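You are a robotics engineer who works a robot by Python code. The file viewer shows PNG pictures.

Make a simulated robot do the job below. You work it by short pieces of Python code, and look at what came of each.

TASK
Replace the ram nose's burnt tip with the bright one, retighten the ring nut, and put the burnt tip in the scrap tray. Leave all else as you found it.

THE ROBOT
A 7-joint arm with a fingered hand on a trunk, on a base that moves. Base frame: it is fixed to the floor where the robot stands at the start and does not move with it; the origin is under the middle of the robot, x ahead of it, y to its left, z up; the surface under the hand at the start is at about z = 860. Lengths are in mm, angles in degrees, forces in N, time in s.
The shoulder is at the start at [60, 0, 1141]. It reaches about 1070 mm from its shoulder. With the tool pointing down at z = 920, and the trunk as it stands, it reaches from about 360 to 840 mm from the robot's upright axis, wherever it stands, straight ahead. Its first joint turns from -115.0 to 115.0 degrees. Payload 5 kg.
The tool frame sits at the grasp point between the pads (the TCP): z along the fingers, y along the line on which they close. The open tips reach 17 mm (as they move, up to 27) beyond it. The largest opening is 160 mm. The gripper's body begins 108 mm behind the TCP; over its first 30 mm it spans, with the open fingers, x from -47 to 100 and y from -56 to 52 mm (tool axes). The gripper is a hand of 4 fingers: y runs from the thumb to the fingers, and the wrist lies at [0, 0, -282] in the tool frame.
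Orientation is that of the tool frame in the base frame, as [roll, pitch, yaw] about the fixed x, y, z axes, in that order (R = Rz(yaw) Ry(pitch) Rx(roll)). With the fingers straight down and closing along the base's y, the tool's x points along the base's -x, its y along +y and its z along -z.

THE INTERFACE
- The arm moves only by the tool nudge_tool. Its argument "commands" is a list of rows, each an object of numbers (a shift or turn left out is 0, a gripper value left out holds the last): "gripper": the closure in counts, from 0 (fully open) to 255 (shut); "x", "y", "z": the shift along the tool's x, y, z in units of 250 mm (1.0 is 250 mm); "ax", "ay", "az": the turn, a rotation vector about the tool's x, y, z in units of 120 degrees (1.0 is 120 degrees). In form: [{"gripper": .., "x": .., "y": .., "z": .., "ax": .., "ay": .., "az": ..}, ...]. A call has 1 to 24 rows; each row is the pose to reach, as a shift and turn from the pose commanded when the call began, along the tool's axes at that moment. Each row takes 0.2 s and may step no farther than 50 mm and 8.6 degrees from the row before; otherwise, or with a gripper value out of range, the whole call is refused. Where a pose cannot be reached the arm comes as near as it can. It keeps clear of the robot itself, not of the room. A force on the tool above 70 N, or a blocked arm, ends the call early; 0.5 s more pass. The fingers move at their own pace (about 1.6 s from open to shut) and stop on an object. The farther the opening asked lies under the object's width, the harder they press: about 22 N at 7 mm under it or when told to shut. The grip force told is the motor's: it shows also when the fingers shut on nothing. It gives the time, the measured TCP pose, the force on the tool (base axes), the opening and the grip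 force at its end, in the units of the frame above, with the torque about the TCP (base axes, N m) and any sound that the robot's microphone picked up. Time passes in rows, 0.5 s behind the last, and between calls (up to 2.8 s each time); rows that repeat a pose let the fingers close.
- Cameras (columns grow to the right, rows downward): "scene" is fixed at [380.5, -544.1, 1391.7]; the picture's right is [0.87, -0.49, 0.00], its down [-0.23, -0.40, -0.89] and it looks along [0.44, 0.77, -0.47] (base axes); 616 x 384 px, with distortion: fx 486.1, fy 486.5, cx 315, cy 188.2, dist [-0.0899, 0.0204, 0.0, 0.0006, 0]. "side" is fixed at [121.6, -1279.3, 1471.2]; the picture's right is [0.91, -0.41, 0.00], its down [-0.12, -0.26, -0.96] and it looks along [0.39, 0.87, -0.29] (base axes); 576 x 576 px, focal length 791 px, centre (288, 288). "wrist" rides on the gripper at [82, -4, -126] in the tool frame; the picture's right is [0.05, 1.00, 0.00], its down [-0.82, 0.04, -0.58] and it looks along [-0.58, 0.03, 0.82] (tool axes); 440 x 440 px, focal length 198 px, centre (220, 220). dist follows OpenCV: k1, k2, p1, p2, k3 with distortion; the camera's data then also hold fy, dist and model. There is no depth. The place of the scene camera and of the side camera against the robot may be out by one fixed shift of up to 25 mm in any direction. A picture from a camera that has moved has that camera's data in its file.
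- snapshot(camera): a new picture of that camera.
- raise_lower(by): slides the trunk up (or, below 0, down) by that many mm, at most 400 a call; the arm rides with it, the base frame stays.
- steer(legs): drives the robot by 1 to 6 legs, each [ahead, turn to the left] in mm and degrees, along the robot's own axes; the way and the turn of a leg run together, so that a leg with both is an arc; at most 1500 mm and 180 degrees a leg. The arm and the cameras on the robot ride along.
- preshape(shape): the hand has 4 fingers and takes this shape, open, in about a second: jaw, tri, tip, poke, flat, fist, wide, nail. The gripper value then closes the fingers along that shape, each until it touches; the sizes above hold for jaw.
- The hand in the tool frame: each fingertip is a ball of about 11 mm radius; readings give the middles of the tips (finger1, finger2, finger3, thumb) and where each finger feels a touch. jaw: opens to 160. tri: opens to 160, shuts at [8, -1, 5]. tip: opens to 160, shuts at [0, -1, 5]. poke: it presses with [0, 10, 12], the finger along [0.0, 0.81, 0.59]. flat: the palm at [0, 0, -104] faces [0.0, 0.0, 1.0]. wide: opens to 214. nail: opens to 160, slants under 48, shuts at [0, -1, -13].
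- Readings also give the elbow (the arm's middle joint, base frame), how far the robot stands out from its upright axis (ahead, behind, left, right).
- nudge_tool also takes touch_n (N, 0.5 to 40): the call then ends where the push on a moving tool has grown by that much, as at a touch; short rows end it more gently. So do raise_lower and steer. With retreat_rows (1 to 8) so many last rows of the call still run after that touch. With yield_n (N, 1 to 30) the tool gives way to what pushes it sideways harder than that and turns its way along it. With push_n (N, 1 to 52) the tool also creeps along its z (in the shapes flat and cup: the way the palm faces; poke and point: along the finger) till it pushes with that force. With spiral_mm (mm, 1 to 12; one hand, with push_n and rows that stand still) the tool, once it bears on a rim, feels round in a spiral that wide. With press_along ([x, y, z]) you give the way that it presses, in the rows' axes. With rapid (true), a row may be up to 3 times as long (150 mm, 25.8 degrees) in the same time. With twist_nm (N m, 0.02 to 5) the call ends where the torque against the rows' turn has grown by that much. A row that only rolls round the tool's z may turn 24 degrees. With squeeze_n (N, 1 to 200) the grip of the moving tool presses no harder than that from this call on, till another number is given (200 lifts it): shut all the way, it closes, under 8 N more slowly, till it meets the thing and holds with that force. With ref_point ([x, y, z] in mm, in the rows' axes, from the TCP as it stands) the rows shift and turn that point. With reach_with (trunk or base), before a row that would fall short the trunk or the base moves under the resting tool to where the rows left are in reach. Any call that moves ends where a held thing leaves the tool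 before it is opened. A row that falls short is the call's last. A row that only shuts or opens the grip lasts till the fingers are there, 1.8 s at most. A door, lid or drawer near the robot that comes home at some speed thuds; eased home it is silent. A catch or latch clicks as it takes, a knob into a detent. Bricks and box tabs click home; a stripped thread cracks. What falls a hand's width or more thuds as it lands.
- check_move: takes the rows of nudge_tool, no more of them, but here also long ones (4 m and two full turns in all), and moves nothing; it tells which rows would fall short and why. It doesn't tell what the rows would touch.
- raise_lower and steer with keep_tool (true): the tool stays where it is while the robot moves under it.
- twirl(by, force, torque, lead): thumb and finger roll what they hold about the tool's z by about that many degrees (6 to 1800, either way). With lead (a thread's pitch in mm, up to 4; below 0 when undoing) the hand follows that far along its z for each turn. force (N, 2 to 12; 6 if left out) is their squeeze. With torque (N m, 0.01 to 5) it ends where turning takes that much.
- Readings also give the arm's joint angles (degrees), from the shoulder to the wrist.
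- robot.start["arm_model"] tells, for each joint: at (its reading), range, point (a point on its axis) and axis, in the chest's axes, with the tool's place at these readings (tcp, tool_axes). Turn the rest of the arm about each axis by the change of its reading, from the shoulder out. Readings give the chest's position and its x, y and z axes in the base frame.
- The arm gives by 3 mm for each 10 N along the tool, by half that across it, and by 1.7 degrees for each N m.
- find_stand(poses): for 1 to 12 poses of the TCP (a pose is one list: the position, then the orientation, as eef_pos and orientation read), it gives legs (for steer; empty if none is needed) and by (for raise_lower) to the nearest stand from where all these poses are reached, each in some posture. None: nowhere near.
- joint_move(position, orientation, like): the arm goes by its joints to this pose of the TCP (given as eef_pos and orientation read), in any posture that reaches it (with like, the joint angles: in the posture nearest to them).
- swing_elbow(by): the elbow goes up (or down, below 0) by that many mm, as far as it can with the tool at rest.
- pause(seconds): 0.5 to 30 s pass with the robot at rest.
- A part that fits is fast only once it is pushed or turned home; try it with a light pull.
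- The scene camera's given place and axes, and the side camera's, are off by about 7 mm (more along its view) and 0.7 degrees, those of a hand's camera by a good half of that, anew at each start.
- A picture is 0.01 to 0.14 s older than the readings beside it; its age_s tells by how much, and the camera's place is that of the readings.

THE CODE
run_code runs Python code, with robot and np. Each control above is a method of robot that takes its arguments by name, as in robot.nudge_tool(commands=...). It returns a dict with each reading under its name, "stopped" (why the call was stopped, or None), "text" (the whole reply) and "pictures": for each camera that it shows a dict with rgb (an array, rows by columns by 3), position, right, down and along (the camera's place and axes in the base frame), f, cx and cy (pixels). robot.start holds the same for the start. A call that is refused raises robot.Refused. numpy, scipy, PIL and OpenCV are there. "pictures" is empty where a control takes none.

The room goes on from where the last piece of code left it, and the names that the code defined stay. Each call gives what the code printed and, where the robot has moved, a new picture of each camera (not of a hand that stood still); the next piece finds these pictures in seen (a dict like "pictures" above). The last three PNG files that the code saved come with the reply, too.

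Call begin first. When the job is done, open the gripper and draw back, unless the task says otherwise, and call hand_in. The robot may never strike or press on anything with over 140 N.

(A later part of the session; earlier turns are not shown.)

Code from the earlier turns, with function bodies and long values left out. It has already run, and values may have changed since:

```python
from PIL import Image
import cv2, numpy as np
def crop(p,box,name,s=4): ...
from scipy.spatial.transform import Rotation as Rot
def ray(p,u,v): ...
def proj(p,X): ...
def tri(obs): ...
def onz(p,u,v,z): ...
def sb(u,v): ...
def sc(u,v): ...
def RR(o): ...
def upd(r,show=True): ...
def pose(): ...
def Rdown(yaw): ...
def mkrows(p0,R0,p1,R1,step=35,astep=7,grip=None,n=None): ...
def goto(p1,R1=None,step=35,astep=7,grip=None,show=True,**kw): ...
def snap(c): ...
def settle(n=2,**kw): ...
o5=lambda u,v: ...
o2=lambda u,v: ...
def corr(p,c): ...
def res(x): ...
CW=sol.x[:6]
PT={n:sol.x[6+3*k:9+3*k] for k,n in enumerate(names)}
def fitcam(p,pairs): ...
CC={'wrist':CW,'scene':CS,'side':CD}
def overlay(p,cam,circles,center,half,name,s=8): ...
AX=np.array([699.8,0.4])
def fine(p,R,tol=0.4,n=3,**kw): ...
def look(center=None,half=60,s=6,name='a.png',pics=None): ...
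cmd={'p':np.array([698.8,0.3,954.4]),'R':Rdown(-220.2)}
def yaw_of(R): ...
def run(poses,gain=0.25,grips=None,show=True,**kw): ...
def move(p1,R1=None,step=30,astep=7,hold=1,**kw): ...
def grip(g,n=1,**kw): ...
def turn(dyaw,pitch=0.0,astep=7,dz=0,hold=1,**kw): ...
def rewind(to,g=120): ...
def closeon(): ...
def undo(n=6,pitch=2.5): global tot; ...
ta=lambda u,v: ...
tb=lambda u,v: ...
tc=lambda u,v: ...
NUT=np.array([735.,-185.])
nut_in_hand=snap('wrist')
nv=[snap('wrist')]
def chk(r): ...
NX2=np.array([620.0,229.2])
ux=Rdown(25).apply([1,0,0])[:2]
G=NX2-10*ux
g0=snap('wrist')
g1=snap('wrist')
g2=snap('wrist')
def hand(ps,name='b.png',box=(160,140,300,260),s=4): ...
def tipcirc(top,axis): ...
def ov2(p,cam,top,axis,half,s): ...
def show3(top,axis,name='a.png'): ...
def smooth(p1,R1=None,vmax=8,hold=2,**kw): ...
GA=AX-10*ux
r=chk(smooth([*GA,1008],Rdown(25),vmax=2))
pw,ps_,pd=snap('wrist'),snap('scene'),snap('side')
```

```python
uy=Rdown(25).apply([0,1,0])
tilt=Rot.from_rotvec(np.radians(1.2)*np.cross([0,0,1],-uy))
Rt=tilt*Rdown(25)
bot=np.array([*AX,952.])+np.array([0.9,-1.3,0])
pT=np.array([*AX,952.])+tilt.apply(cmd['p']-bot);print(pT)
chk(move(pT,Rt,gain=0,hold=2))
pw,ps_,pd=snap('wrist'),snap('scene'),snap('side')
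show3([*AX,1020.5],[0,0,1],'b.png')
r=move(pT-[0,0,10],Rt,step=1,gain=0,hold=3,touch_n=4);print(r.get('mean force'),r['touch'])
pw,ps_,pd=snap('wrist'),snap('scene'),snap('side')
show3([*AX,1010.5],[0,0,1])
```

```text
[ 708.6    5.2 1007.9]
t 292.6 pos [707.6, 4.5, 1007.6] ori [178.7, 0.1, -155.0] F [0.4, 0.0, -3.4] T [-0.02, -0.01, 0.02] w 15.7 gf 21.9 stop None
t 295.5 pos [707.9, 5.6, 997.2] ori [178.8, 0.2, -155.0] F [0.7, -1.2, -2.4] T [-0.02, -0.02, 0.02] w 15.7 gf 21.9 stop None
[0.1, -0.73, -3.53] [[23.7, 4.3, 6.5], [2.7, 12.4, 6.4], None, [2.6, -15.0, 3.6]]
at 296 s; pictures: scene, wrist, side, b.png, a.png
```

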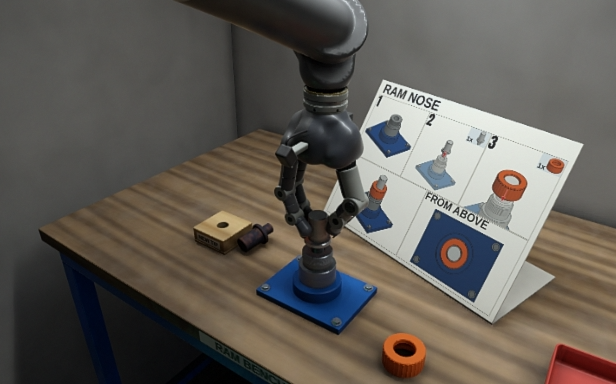

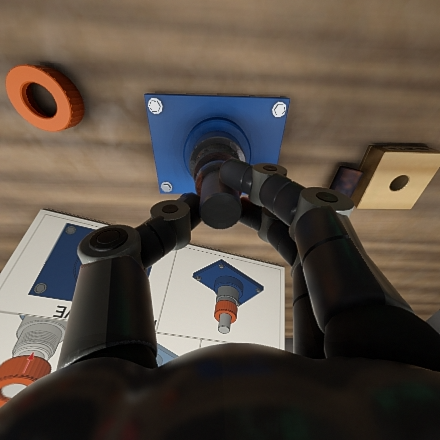

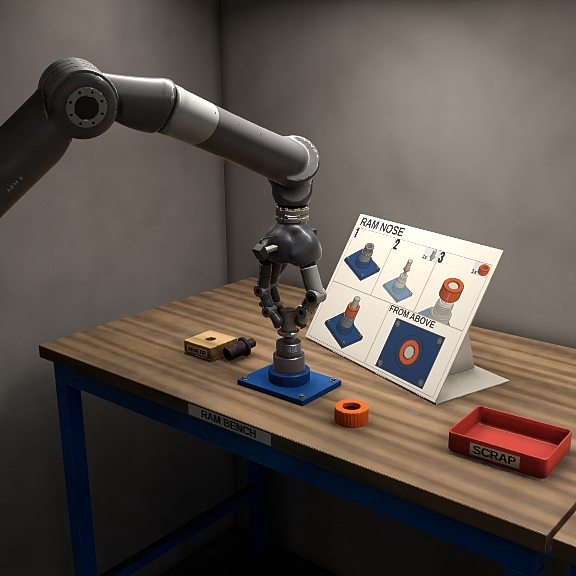

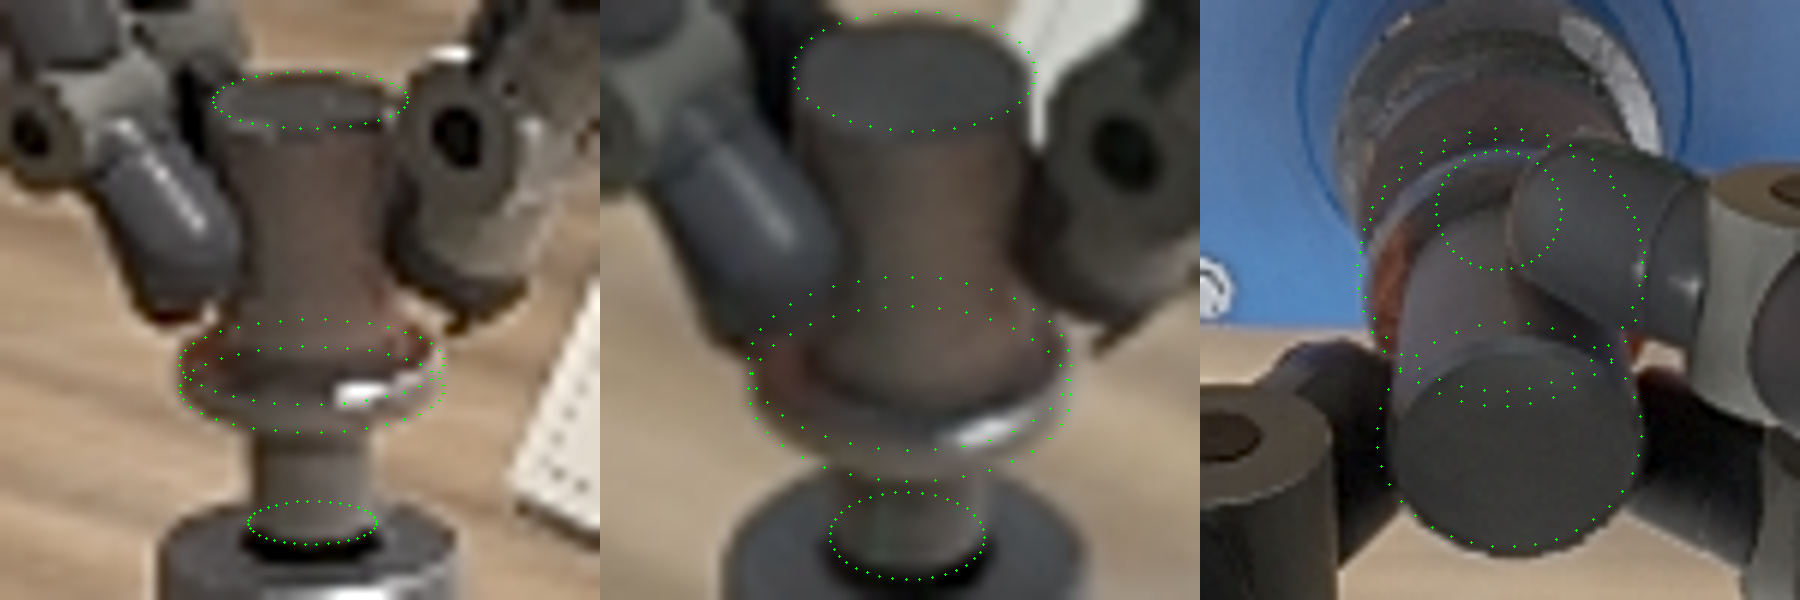

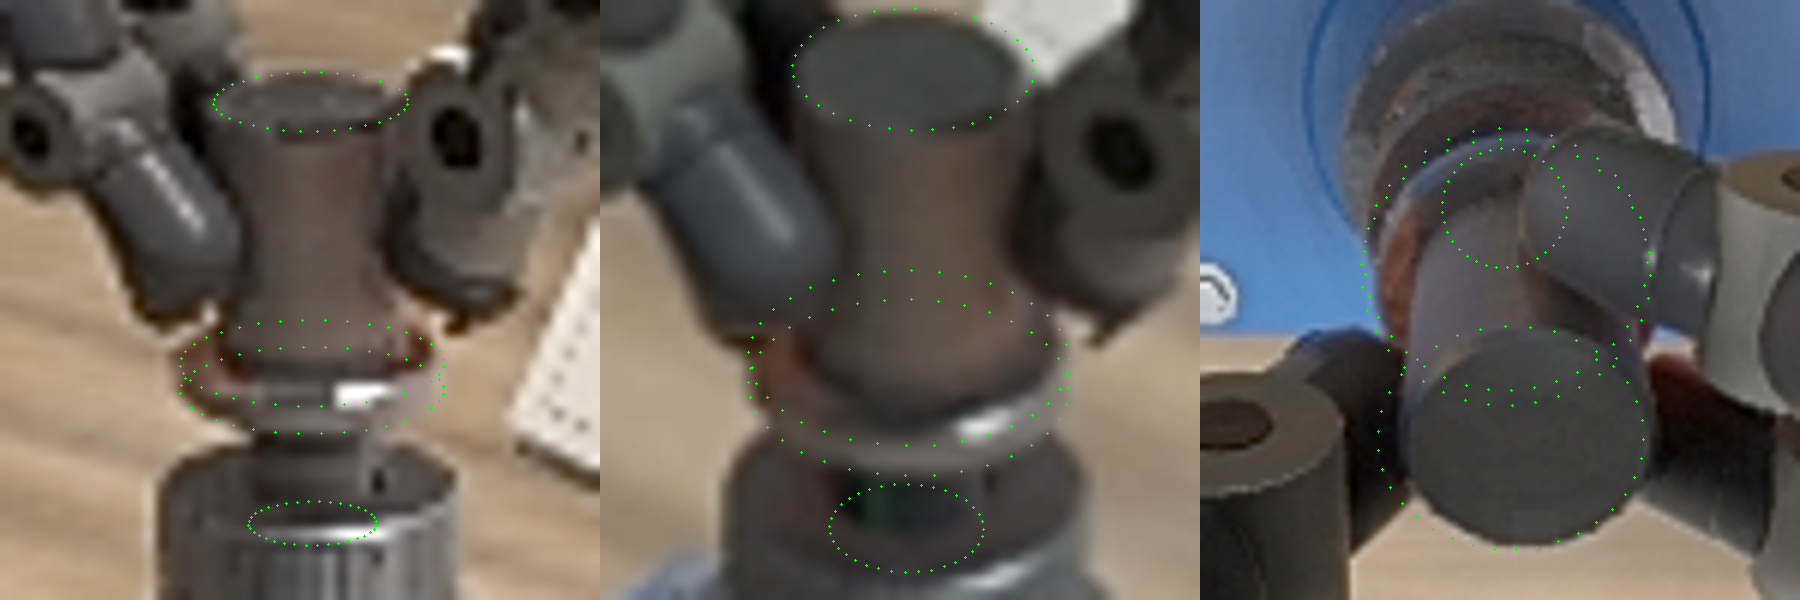

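```python
p=cmd['p']+np.array([0.1,-0.5,0])
r=move([p[0],p[1],985],Rt,step=1.5,gain=0,hold=3,touch_n=4);print(r.get('mean force'),r['touch'])
if not r['stopped']:
    for z in (983,982,981,980,979,978):
        r=move([p[0],p[1],z],Rt,step=1,gain=0,hold=3);print(z,r.get('mean force'))
        if r['mean force'][2]>0: break
pw,ps_,pd=snap('wrist'),snap('scene'),snap('side')
show3([*AX,994.5],[0,0,1])
```

```text
t 298.1 pos [709.1, 6.3, 985.9] ori [178.7, 0.1, -154.9] F [-1.5, 1.1, -3.5] T [0.0, 0.03, -0.01] w 15.7 gf 21.9 stop None
[-0.52, -0.02, -3.76] [[24.4, 4.5, 5.9], [3.3, 11.8, 5.1], None, [2.8, -13.1, 4.2]]
t 299.2 pos [709.5, 4.7, 984.0] ori [178.7, 0.1, -154.9] F [-0.9, -0.1, -1.6] T [-0.03, 0.02, -0.01] w 15.6 gf 22.2 stop None
983 [-1.7, 0.05, -1.35]
t 300.1 pos [709.3, 4.3, 983.9] ori [178.7, 0.1, -154.9] F [-0.3, 0.6, -0.1] T [-0.02, -0.01, 0.01] w 15.6 gf 22.3 stop None
982 [0.3, 1.07, -0.13]
t 301.0 pos [709.3, 4.3, 983.8] ori [178.8, 0.0, -155.0] F [-0.3, 0.3, 2.8] T [-0.05, 0.02, -0.04] w 15.6 gf 21.6 stop None
981 [0.24, 0.49, 2.57]
at 301 s; pictures: scene, wrist, side, a.png
```

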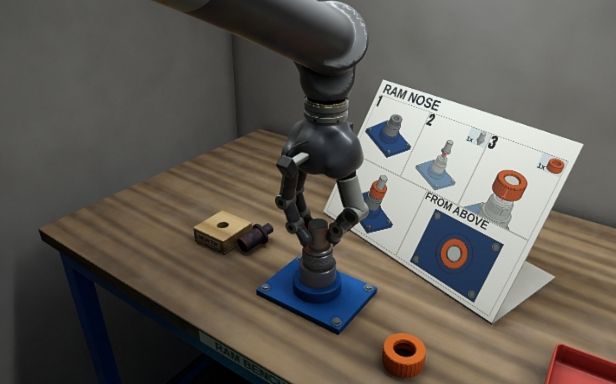

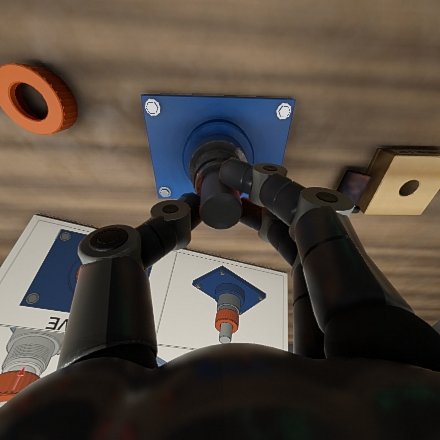

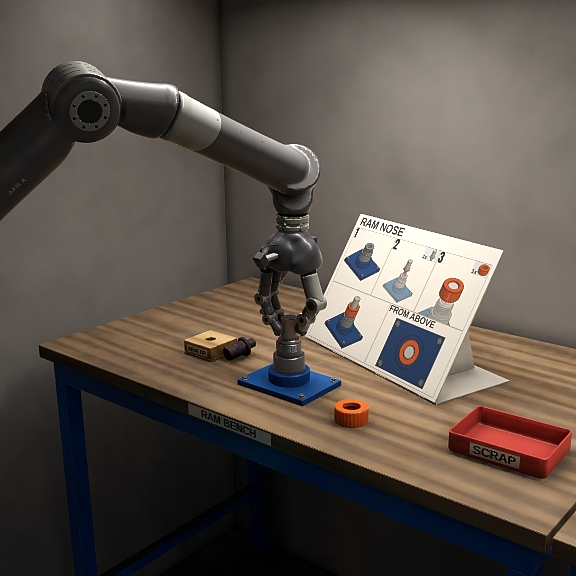

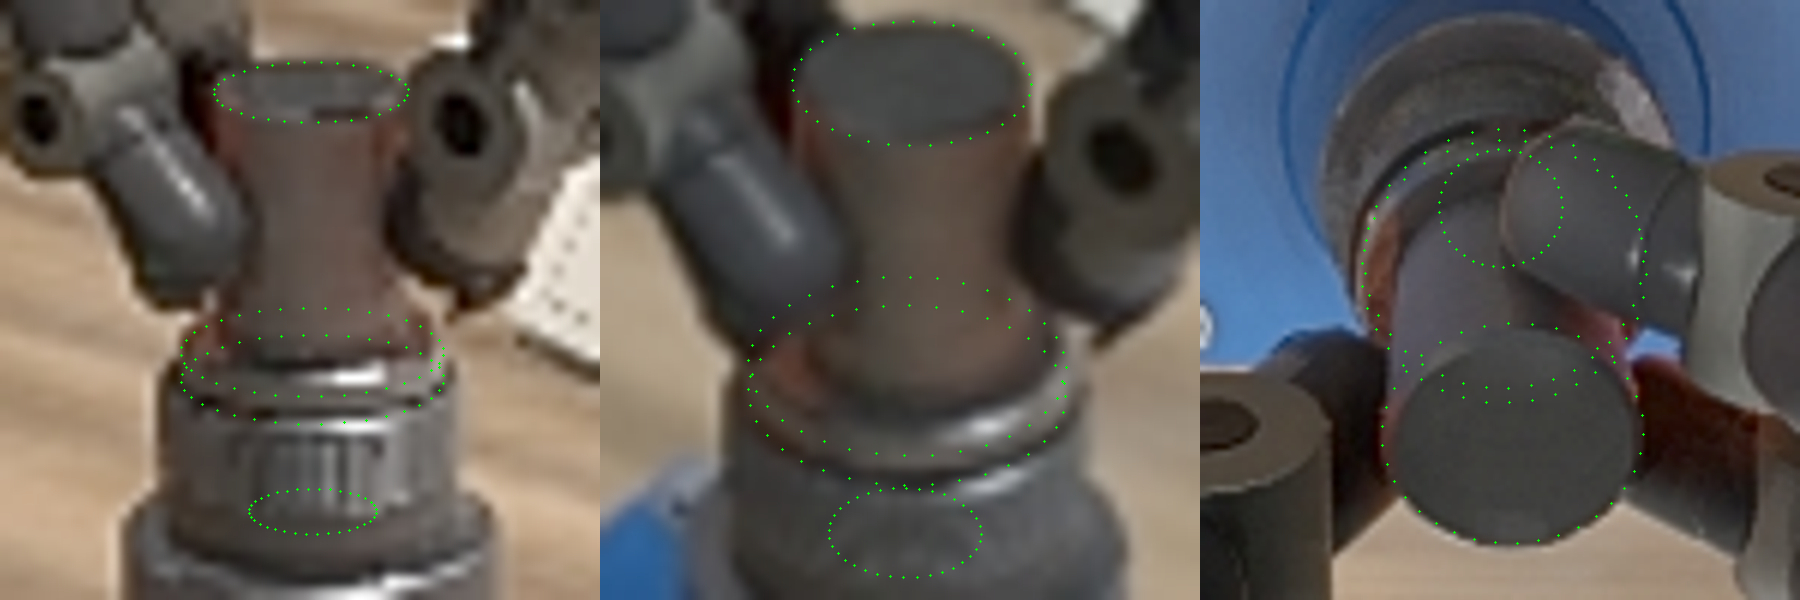

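```python
move([p[0],p[1],982],Rt,gain=0)
grip(190,2);grip(150,2)
chk(move([p[0],p[1],1050],Rdown(25),step=10,hold=2))
pw,ps_,pd=snap('wrist'),snap('scene'),snap('side')
show3([*AX,994.5],[0,0,1],'b.png')
upd(robot.preshape(shape='jaw'))
grip(115,2)
chk(move([*NUT,1050],Rdown(25),step=30,hold=2))
chk(move([*NUT,940],Rdown(25),step=25,hold=2))
nv.append(snap('wrist'))
a=overlay(nv[-1],'wrist',[(*NUT,886,29),(*NUT,886,16)],[*NUT,880],45,None,8)
b=overlay(nv[0],'wrist',[(*NUT,886,29),(*NUT,886,16)],[*NUT,880],45,None,8)
Image.fromarray(np.hstack([a,b])).save('a.png')
```

```text
t 301.5 pos [709.3, 4.3, 983.9] ori [178.8, -0.1, -155.0] F [0.1, -0.9, 0.2] T [-0.06, -0.01, -0.01] w 15.6 gf 22.0 stop None
t 303.4 pos [709.4, 4.4, 983.9] ori [178.8, 0.1, -154.9] F [0.3, 1.2, -0.3] T [0.0, 0.0, -0.01] w 42.0 gf 0.1 stop None
t 304.4 pos [709.4, 4.4, 983.9] ori [178.8, 0.1, -154.9] F [-0.8, 0.4, 0.3] T [-0.01, 0.0, 0.0] w 64.9 gf 0.1 stop None
t 306.6 pos [708.6, 3.2, 1050.3] ori [179.9, 0.1, -155.1] F [0.3, 0.0, -0.2] T [0.01, 0.01, 0.0] w 64.9 gf 0.1 stop None
t 307.5 pos [708.5, 3.2, 1050.1] ori [179.9, 0.1, -155.1] F [0.3, -0.3, 0.2] T [-0.02, 0.01, -0.01] w 159.5 gf 0.1 stop None
t 309.8 pos [708.6, 3.2, 1050.2] ori [179.9, 0.1, -155.1] F [0.3, -0.3, -0.7] T [-0.01, 0.02, -0.01] w 88.3 gf 0.1 stop None
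t 311.7 pos [735.8, -184.0, 1049.2] ori [179.9, 0.0, -154.9] F [0.0, 0.4, -0.3] T [-0.01, 0.04, 0.03] w 88.7 gf 0.1 stop None
t 313.4 pos [733.4, -184.4, 940.2] ori [-180.0, 0.0, -154.9] F [0.7, 0.1, 0.7] T [-0.02, 0.02, 0.0] w 88.7 gf 0.1 stop None
at 313 s; pictures: scene, wrist, side, b.png, a.png
```

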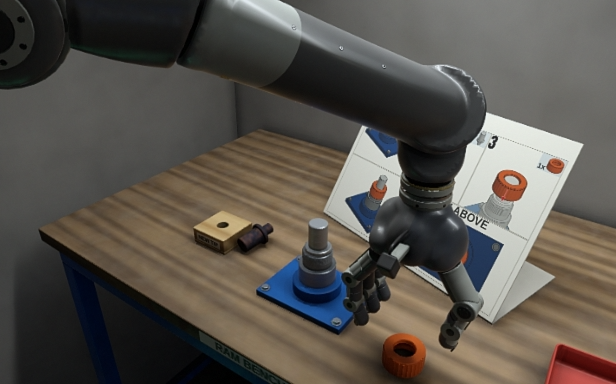

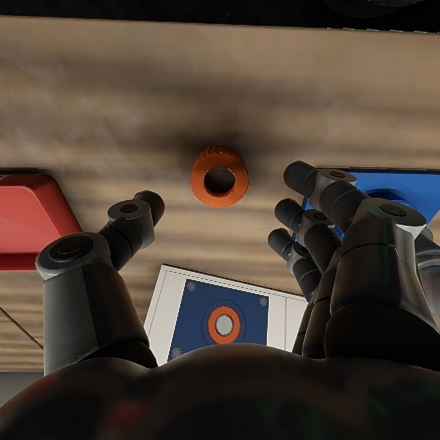

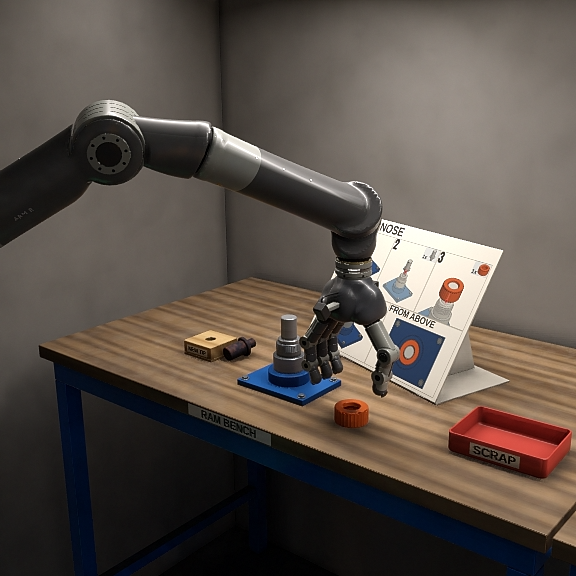

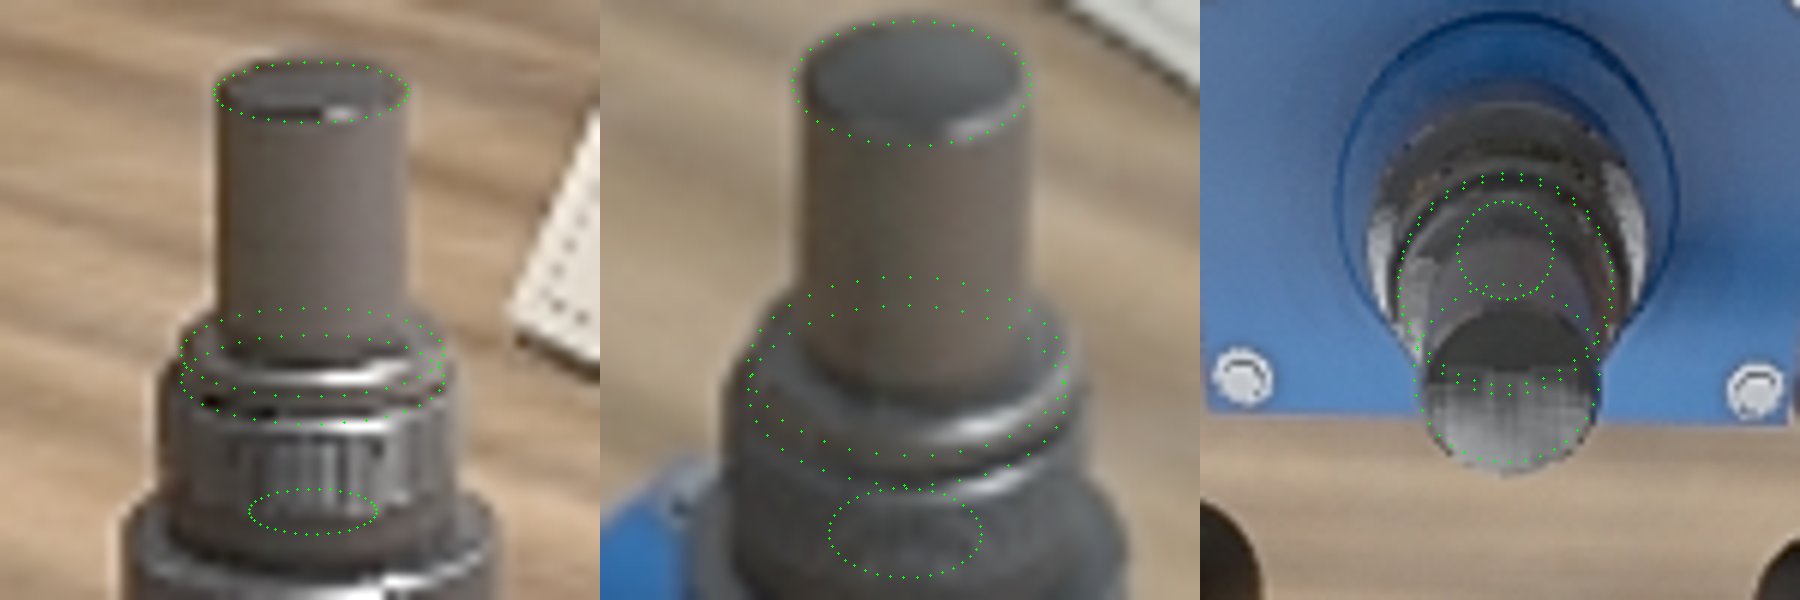

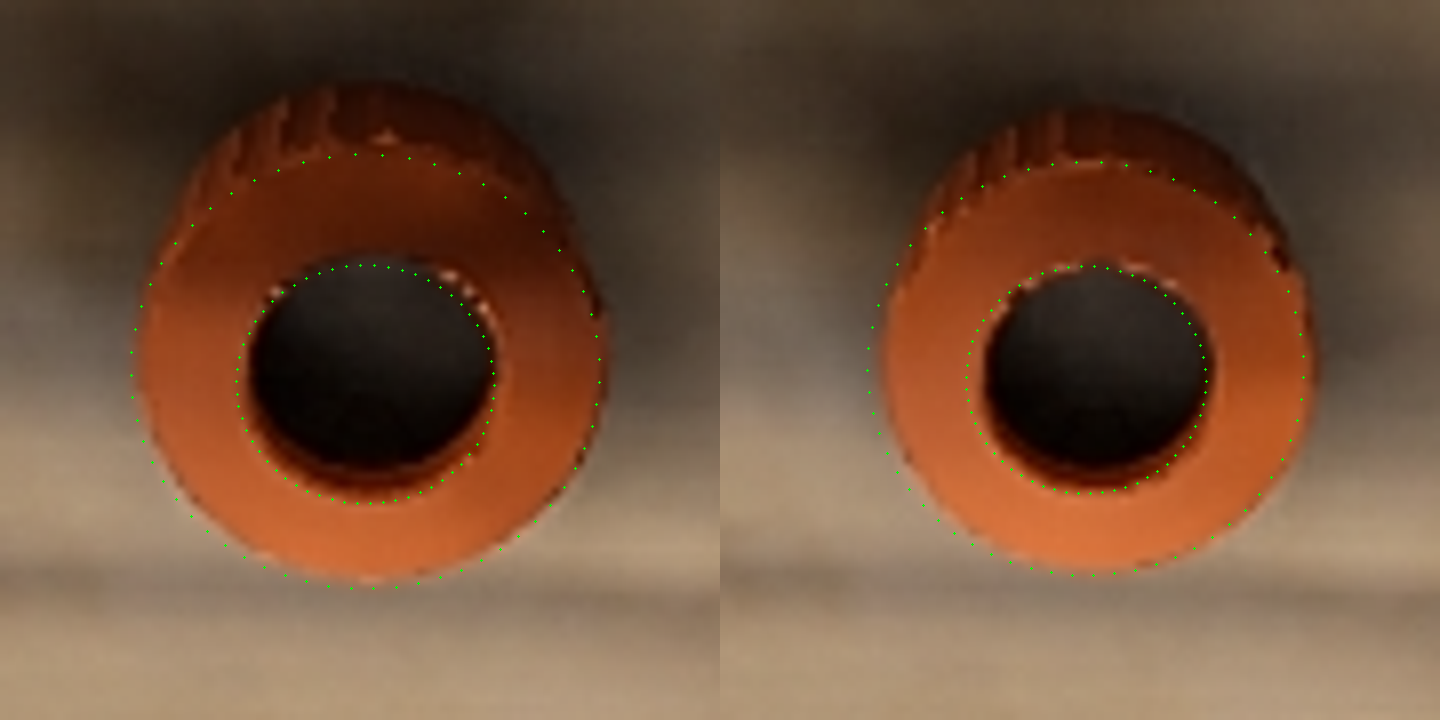

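```python
N2=NUT+np.array([-0.8,0.9])
chk(move([*N2,900],Rdown(25),step=15,hold=2))
chk(move([*N2,880],Rdown(25),step=4,hold=2))
grip(150,2)
closeon()
r=chk(move([*N2,890],Rdown(25),step=2.5,hold=3));print(r.get('mean force'),r['touch'],r['fingertips'])
r=upd(robot.pause(seconds=3));print(r['touch'])
n1=snap('wrist')
hand([nut_in_hand,n1])
look(center=[*NUT,885],s=5)
```

```text
t 314.5 pos [736.5, -183.0, 900.7] ori [180.0, 0.0, -155.0] F [-0.7, 0.7, 0.0] T [-0.01, 0.01, 0.0] w 88.7 gf 0.1 stop None
t 316.1 pos [734.1, -183.2, 879.2] ori [180.0, 0.0, -155.0] F [0.1, 0.4, 0.1] T [0.04, 0.02, -0.06] w 88.7 gf 0.1 stop None
t 317.6 pos [734.2, -183.4, 879.1] ori [180.0, 0.0, -155.0] F [-0.4, 0.3, 0.8] T [-0.01, 0.05, 0.02] w 65.1 gf 0.0 stop None
t 319.3 pos [734.1, -183.6, 879.0] ori [180.0, 0.0, -155.0] F [-1.3, 0.1, -0.1] T [0.0, 0.03, -0.05] w 45.4 gf 0.0 stop None
t 320.3 pos [735.0, -183.0, 879.0] ori [179.9, 0.0, -155.0] F [-0.3, 1.3, -0.1] T [0.03, 0.02, -0.03] w 42.8 gf 22.0 stop None
t 321.0 pos [735.0, -183.0, 879.0] ori [179.9, 0.0, -155.0] F [-0.5, 0.3, -0.5] T [0.05, 0.02, 0.03] w 42.8 gf 21.9 stop None
[0.02, 0.18, -0.41] [[29.6, 21.6, 6.5], [0.5, 37.1, 6.4], [-30.0, 18.2, 4.6], [0.4, -37.5, 4.9]] [[24.0, 18.4, 6.5], [0.0, 28.9, 5.9], [-25.0, 14.2, 5.8], [-0.8, -29.5, 4.1]]
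t 322.7 pos [734.2, -183.1, 889.8] ori [180.0, 0.0, -155.0] F [-0.2, -0.2, -2.5] T [0.02, 0.01, -0.05] w 42.3 gf 22.2 stop None
[0.4, 0.09, -2.3] [[23.8, 17.8, 6.3], [0.0, 28.9, 5.9], [-24.5, 13.8, 5.5], [0.2, -29.3, 4.3]] [[29.6, 21.6, 6.5], [0.5, 37.1, 6.4], [-30.0, 18.2, 4.6], [0.4, -37.5, 4.9]]
t 325.7 pos [734.2, -183.1, 889.7] ori [180.0, 0.0, -155.0] F [-0.5, 0.6, -2.6] T [-0.01, 0.02, -0.01] w 42.2 gf 22.3 stop None
[[23.6, 17.5, 5.8], [0.4, 29.0, 5.9], [-24.1, 14.0, 6.1], [-0.2, -28.8, 3.4]]
at 326 s; pictures: scene, wrist, side, b.png, a.png
```

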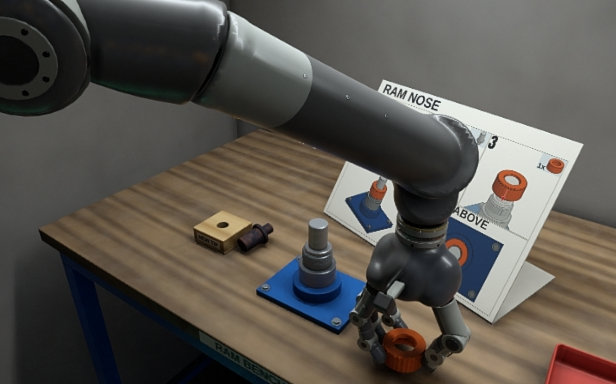

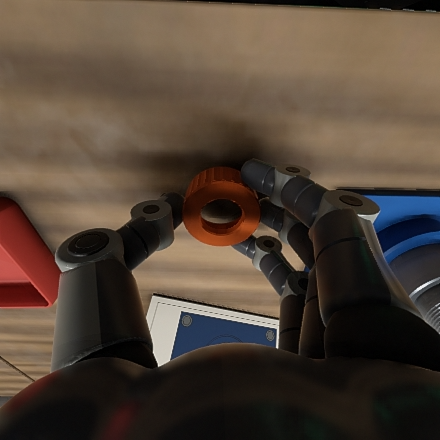

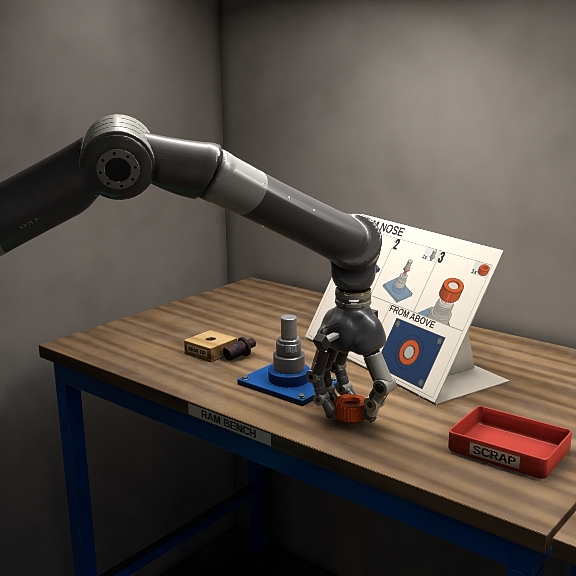

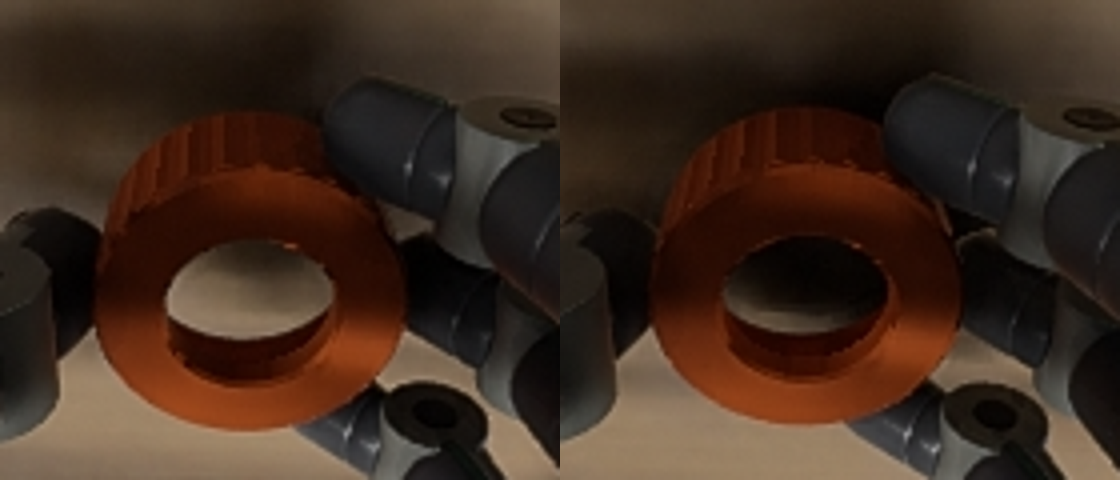

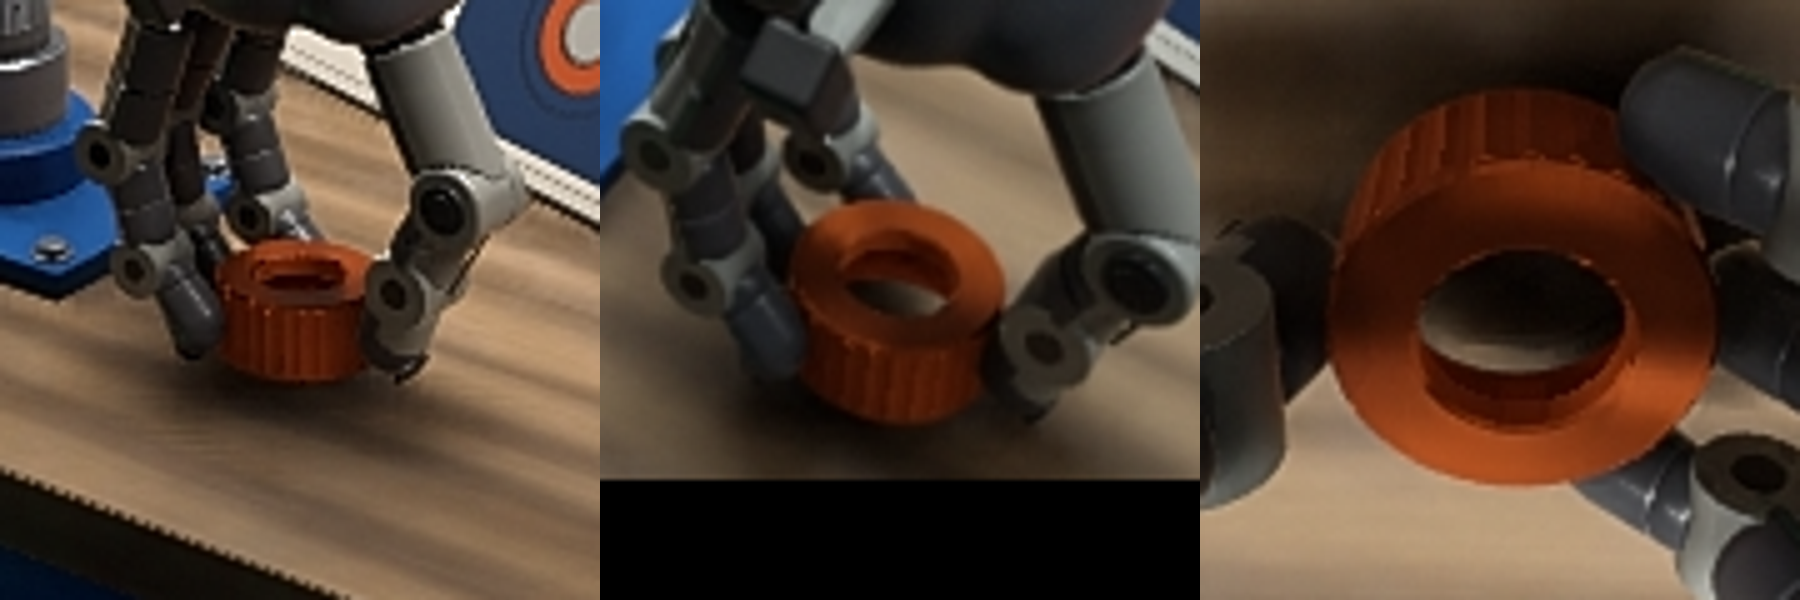

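```python
chk(smooth([*N2,1030],Rdown(25),vmax=14))
chk(smooth([*AX,1030],Rdown(25),vmax=14))
r=chk(smooth([*AX,1019],Rdown(25),vmax=3));print(r['touch'],cmd['p'])
def shownut(zt,name='a.png',c=None):
    c=AX if c is None else c
    pw,ps_,pd=snap('wrist'),snap('scene'),snap('side')
    cs=[(*c,zt,29),(*c,zt,16),(*c,zt-26,29)]
    Image.fromarray(np.hstack([overlay(pd,'side',cs,[*c,zt-20],30,None,10),overlay(ps_,'scene',cs,[*c,zt-20],30,None,10),overlay(pw,'wrist',cs,[*c,zt-5],50,None,6)])).save(name)
shownut(1025)
```

```text
t 329.4 pos [733.9, -184.8, 1028.6] ori [180.0, 0.0, -155.0] F [1.0, 0.4, -2.9] T [-0.01, -0.01, -0.01] w 42.2 gf 21.7 stop None
t 334.1 pos [700.4, -0.3, 1031.8] ori [179.9, 0.1, -154.8] F [-0.3, -0.6, -1.2] T [0.03, -0.01, -0.04] w 41.6 gf 22.2 stop None
t 335.8 pos [698.6, 0.0, 1020.0] ori [-179.9, 0.0, -155.1] F [1.0, -0.2, -2.3] T [0.01, -0.01, 0.01] w 41.7 gf 22.3 stop None
[[24.2, 17.6, 5.8], [-0.3, 29.5, 5.7], [-24.4, 13.1, 5.6], [-0.4, -29.3, 4.1]] [ 699.5    0.3 1019.2]
at 336 s; pictures: scene, wrist, side, a.png
```

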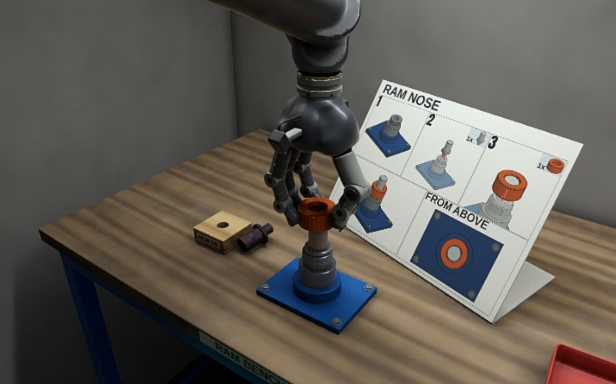

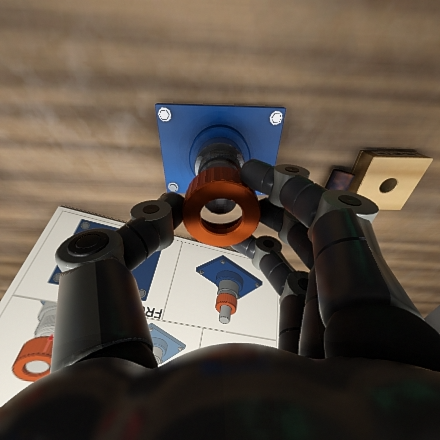

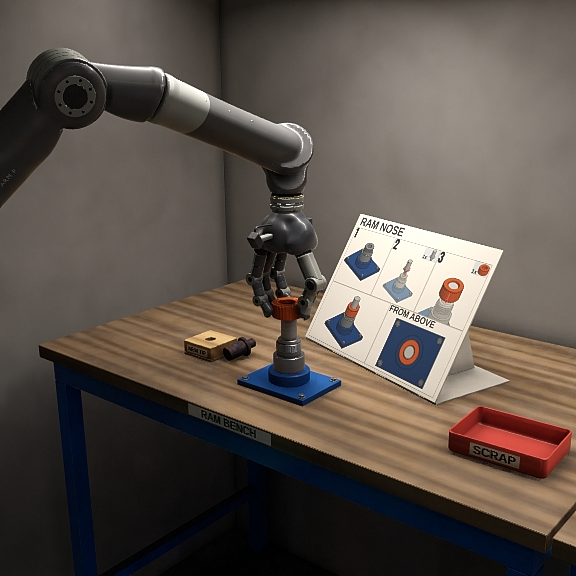

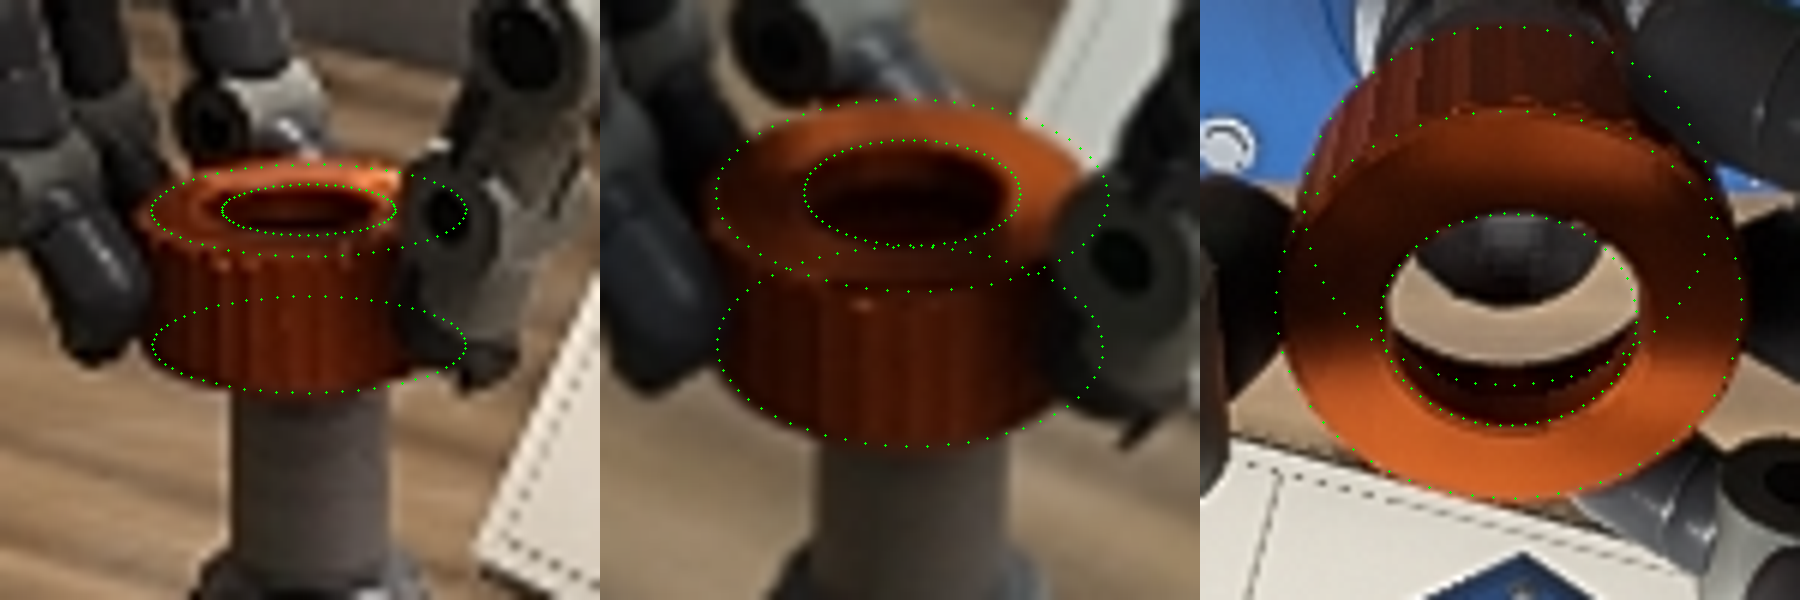

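```python
def boltfix(p,show=True):
    q=corr(p,CW);g=p['rgb'].astype(float)
    out=[]
    for n in 'ABCD':
        uv=proj(q,PT[n]);u,v=int(round(uv[0])),int(round(uv[1]));h=10
        w=g[v-h:v+h+1,u-h:u+h+1]
        yy,xx=np.mgrid[-h:h+1,-h:h+1]
        m=((w[...,0]>0.72*w[...,2])&(abs(w[...,0]-w[...,2])<0.18*w[...,2]+6)&(w[...,1]>70)&(xx**2+yy**2<=81)).astype(np.uint8)
        cs,_=cv2.findContours(m,cv2.RETR_EXTERNAL,cv2.CHAIN_APPROX_NONE)
        if not cs: continue
        hull=cv2.convexHull(np.vstack([c for c in cs if len(c)>=max(map(len,cs))*.4]));M=cv2.moments(hull)
        if M['m00']<20: continue
        c=np.array([M['m10']/M['m00']+u-h,M['m01']/M['m00']+v-h])
        X=onz(q,*c,PT[n][2]);out.append((n,PT[n]-X))
        if show: print(n,c-uv,M['m00'],PT[n]-X)
    return out
pw=snap('wrist');boltfix(pw)
q=corr(pw,CW)
im=np.array(Image.fromarray(pw['rgb']).crop((140,90,310,260)).resize((1020,1020),Image.BICUBIC))
for n in 'ABCD':
    uv=proj(q,PT[n]);cv2.circle(im,(int((uv[0]-140+.5)*6),int((uv[1]-90+.5)*6)),3,(255,0,0),-1)
for a in np.radians(np.arange(0,360,10)):
    uv=proj(q,[AX[0]+15*np.cos(a),AX[1]+15*np.sin(a),994.5]);cv2.circle(im,(int((uv[0]-140+.5)*6),int((uv[1]-90+.5)*6)),1,(0,255,0),-1)
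Image.fromarray(im).save('a.png')
```

```text
A [-0.5 -0. ] 124.5 [-0.3  0.5  0. ]
B [-0.7  0.2] 126.5 [-0.6  0.6  0. ]
C [-2.5  0.8] 97.0 [-3.1  2.9  0. ]
at 336 s; pictures: a.png
```

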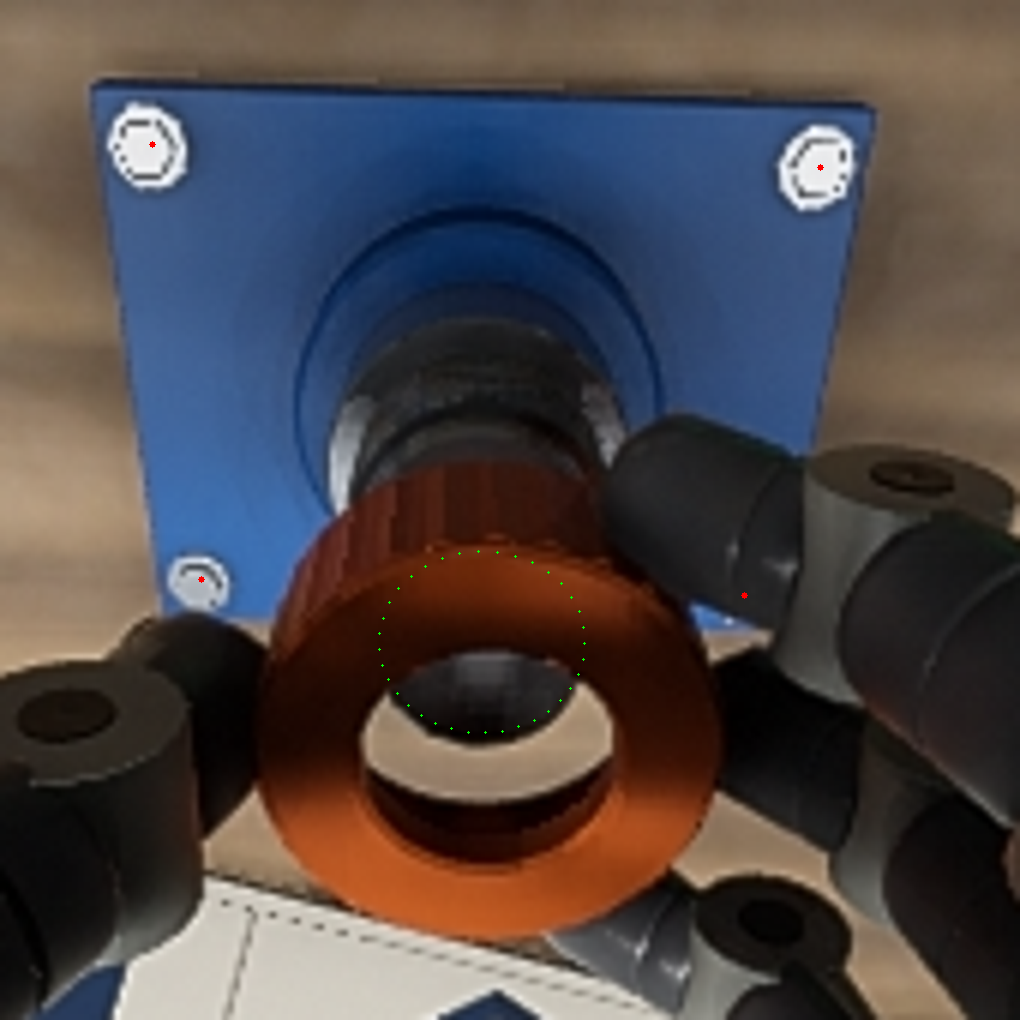

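```python
C2=cmd['p'][:2]+np.array([1.4,-0.9])
r=move([*C2,1004],Rdown(25),step=3,gain=0,hold=3,touch_n=3);print(r.get('mean force'))
shownut(1010,'b.png')
r=move([*C2,985],Rdown(25),step=1.2,gain=0,hold=3,touch_n=3);print(r.get('mean force'))
shownut(991)
```

```text
t 337.8 pos [699.9, 1.0, 1003.0] ori [-179.9, 0.0, -155.1] F [0.1, -0.3, -1.8] T [-0.01, -0.02, 0.0] w 41.7 gf 22.5 stop None
[-0.14, 0.18, -2.41]
t 341.8 pos [701.4, -0.1, 983.1] ori [-179.9, 0.0, -155.1] F [-0.1, -0.1, -2.7] T [0.03, -0.04, -0.01] w 41.7 gf 22.1 stop None
[-0.09, 0.37, -2.49]
at 342 s; pictures: scene, wrist, side, b.png, a.png
```

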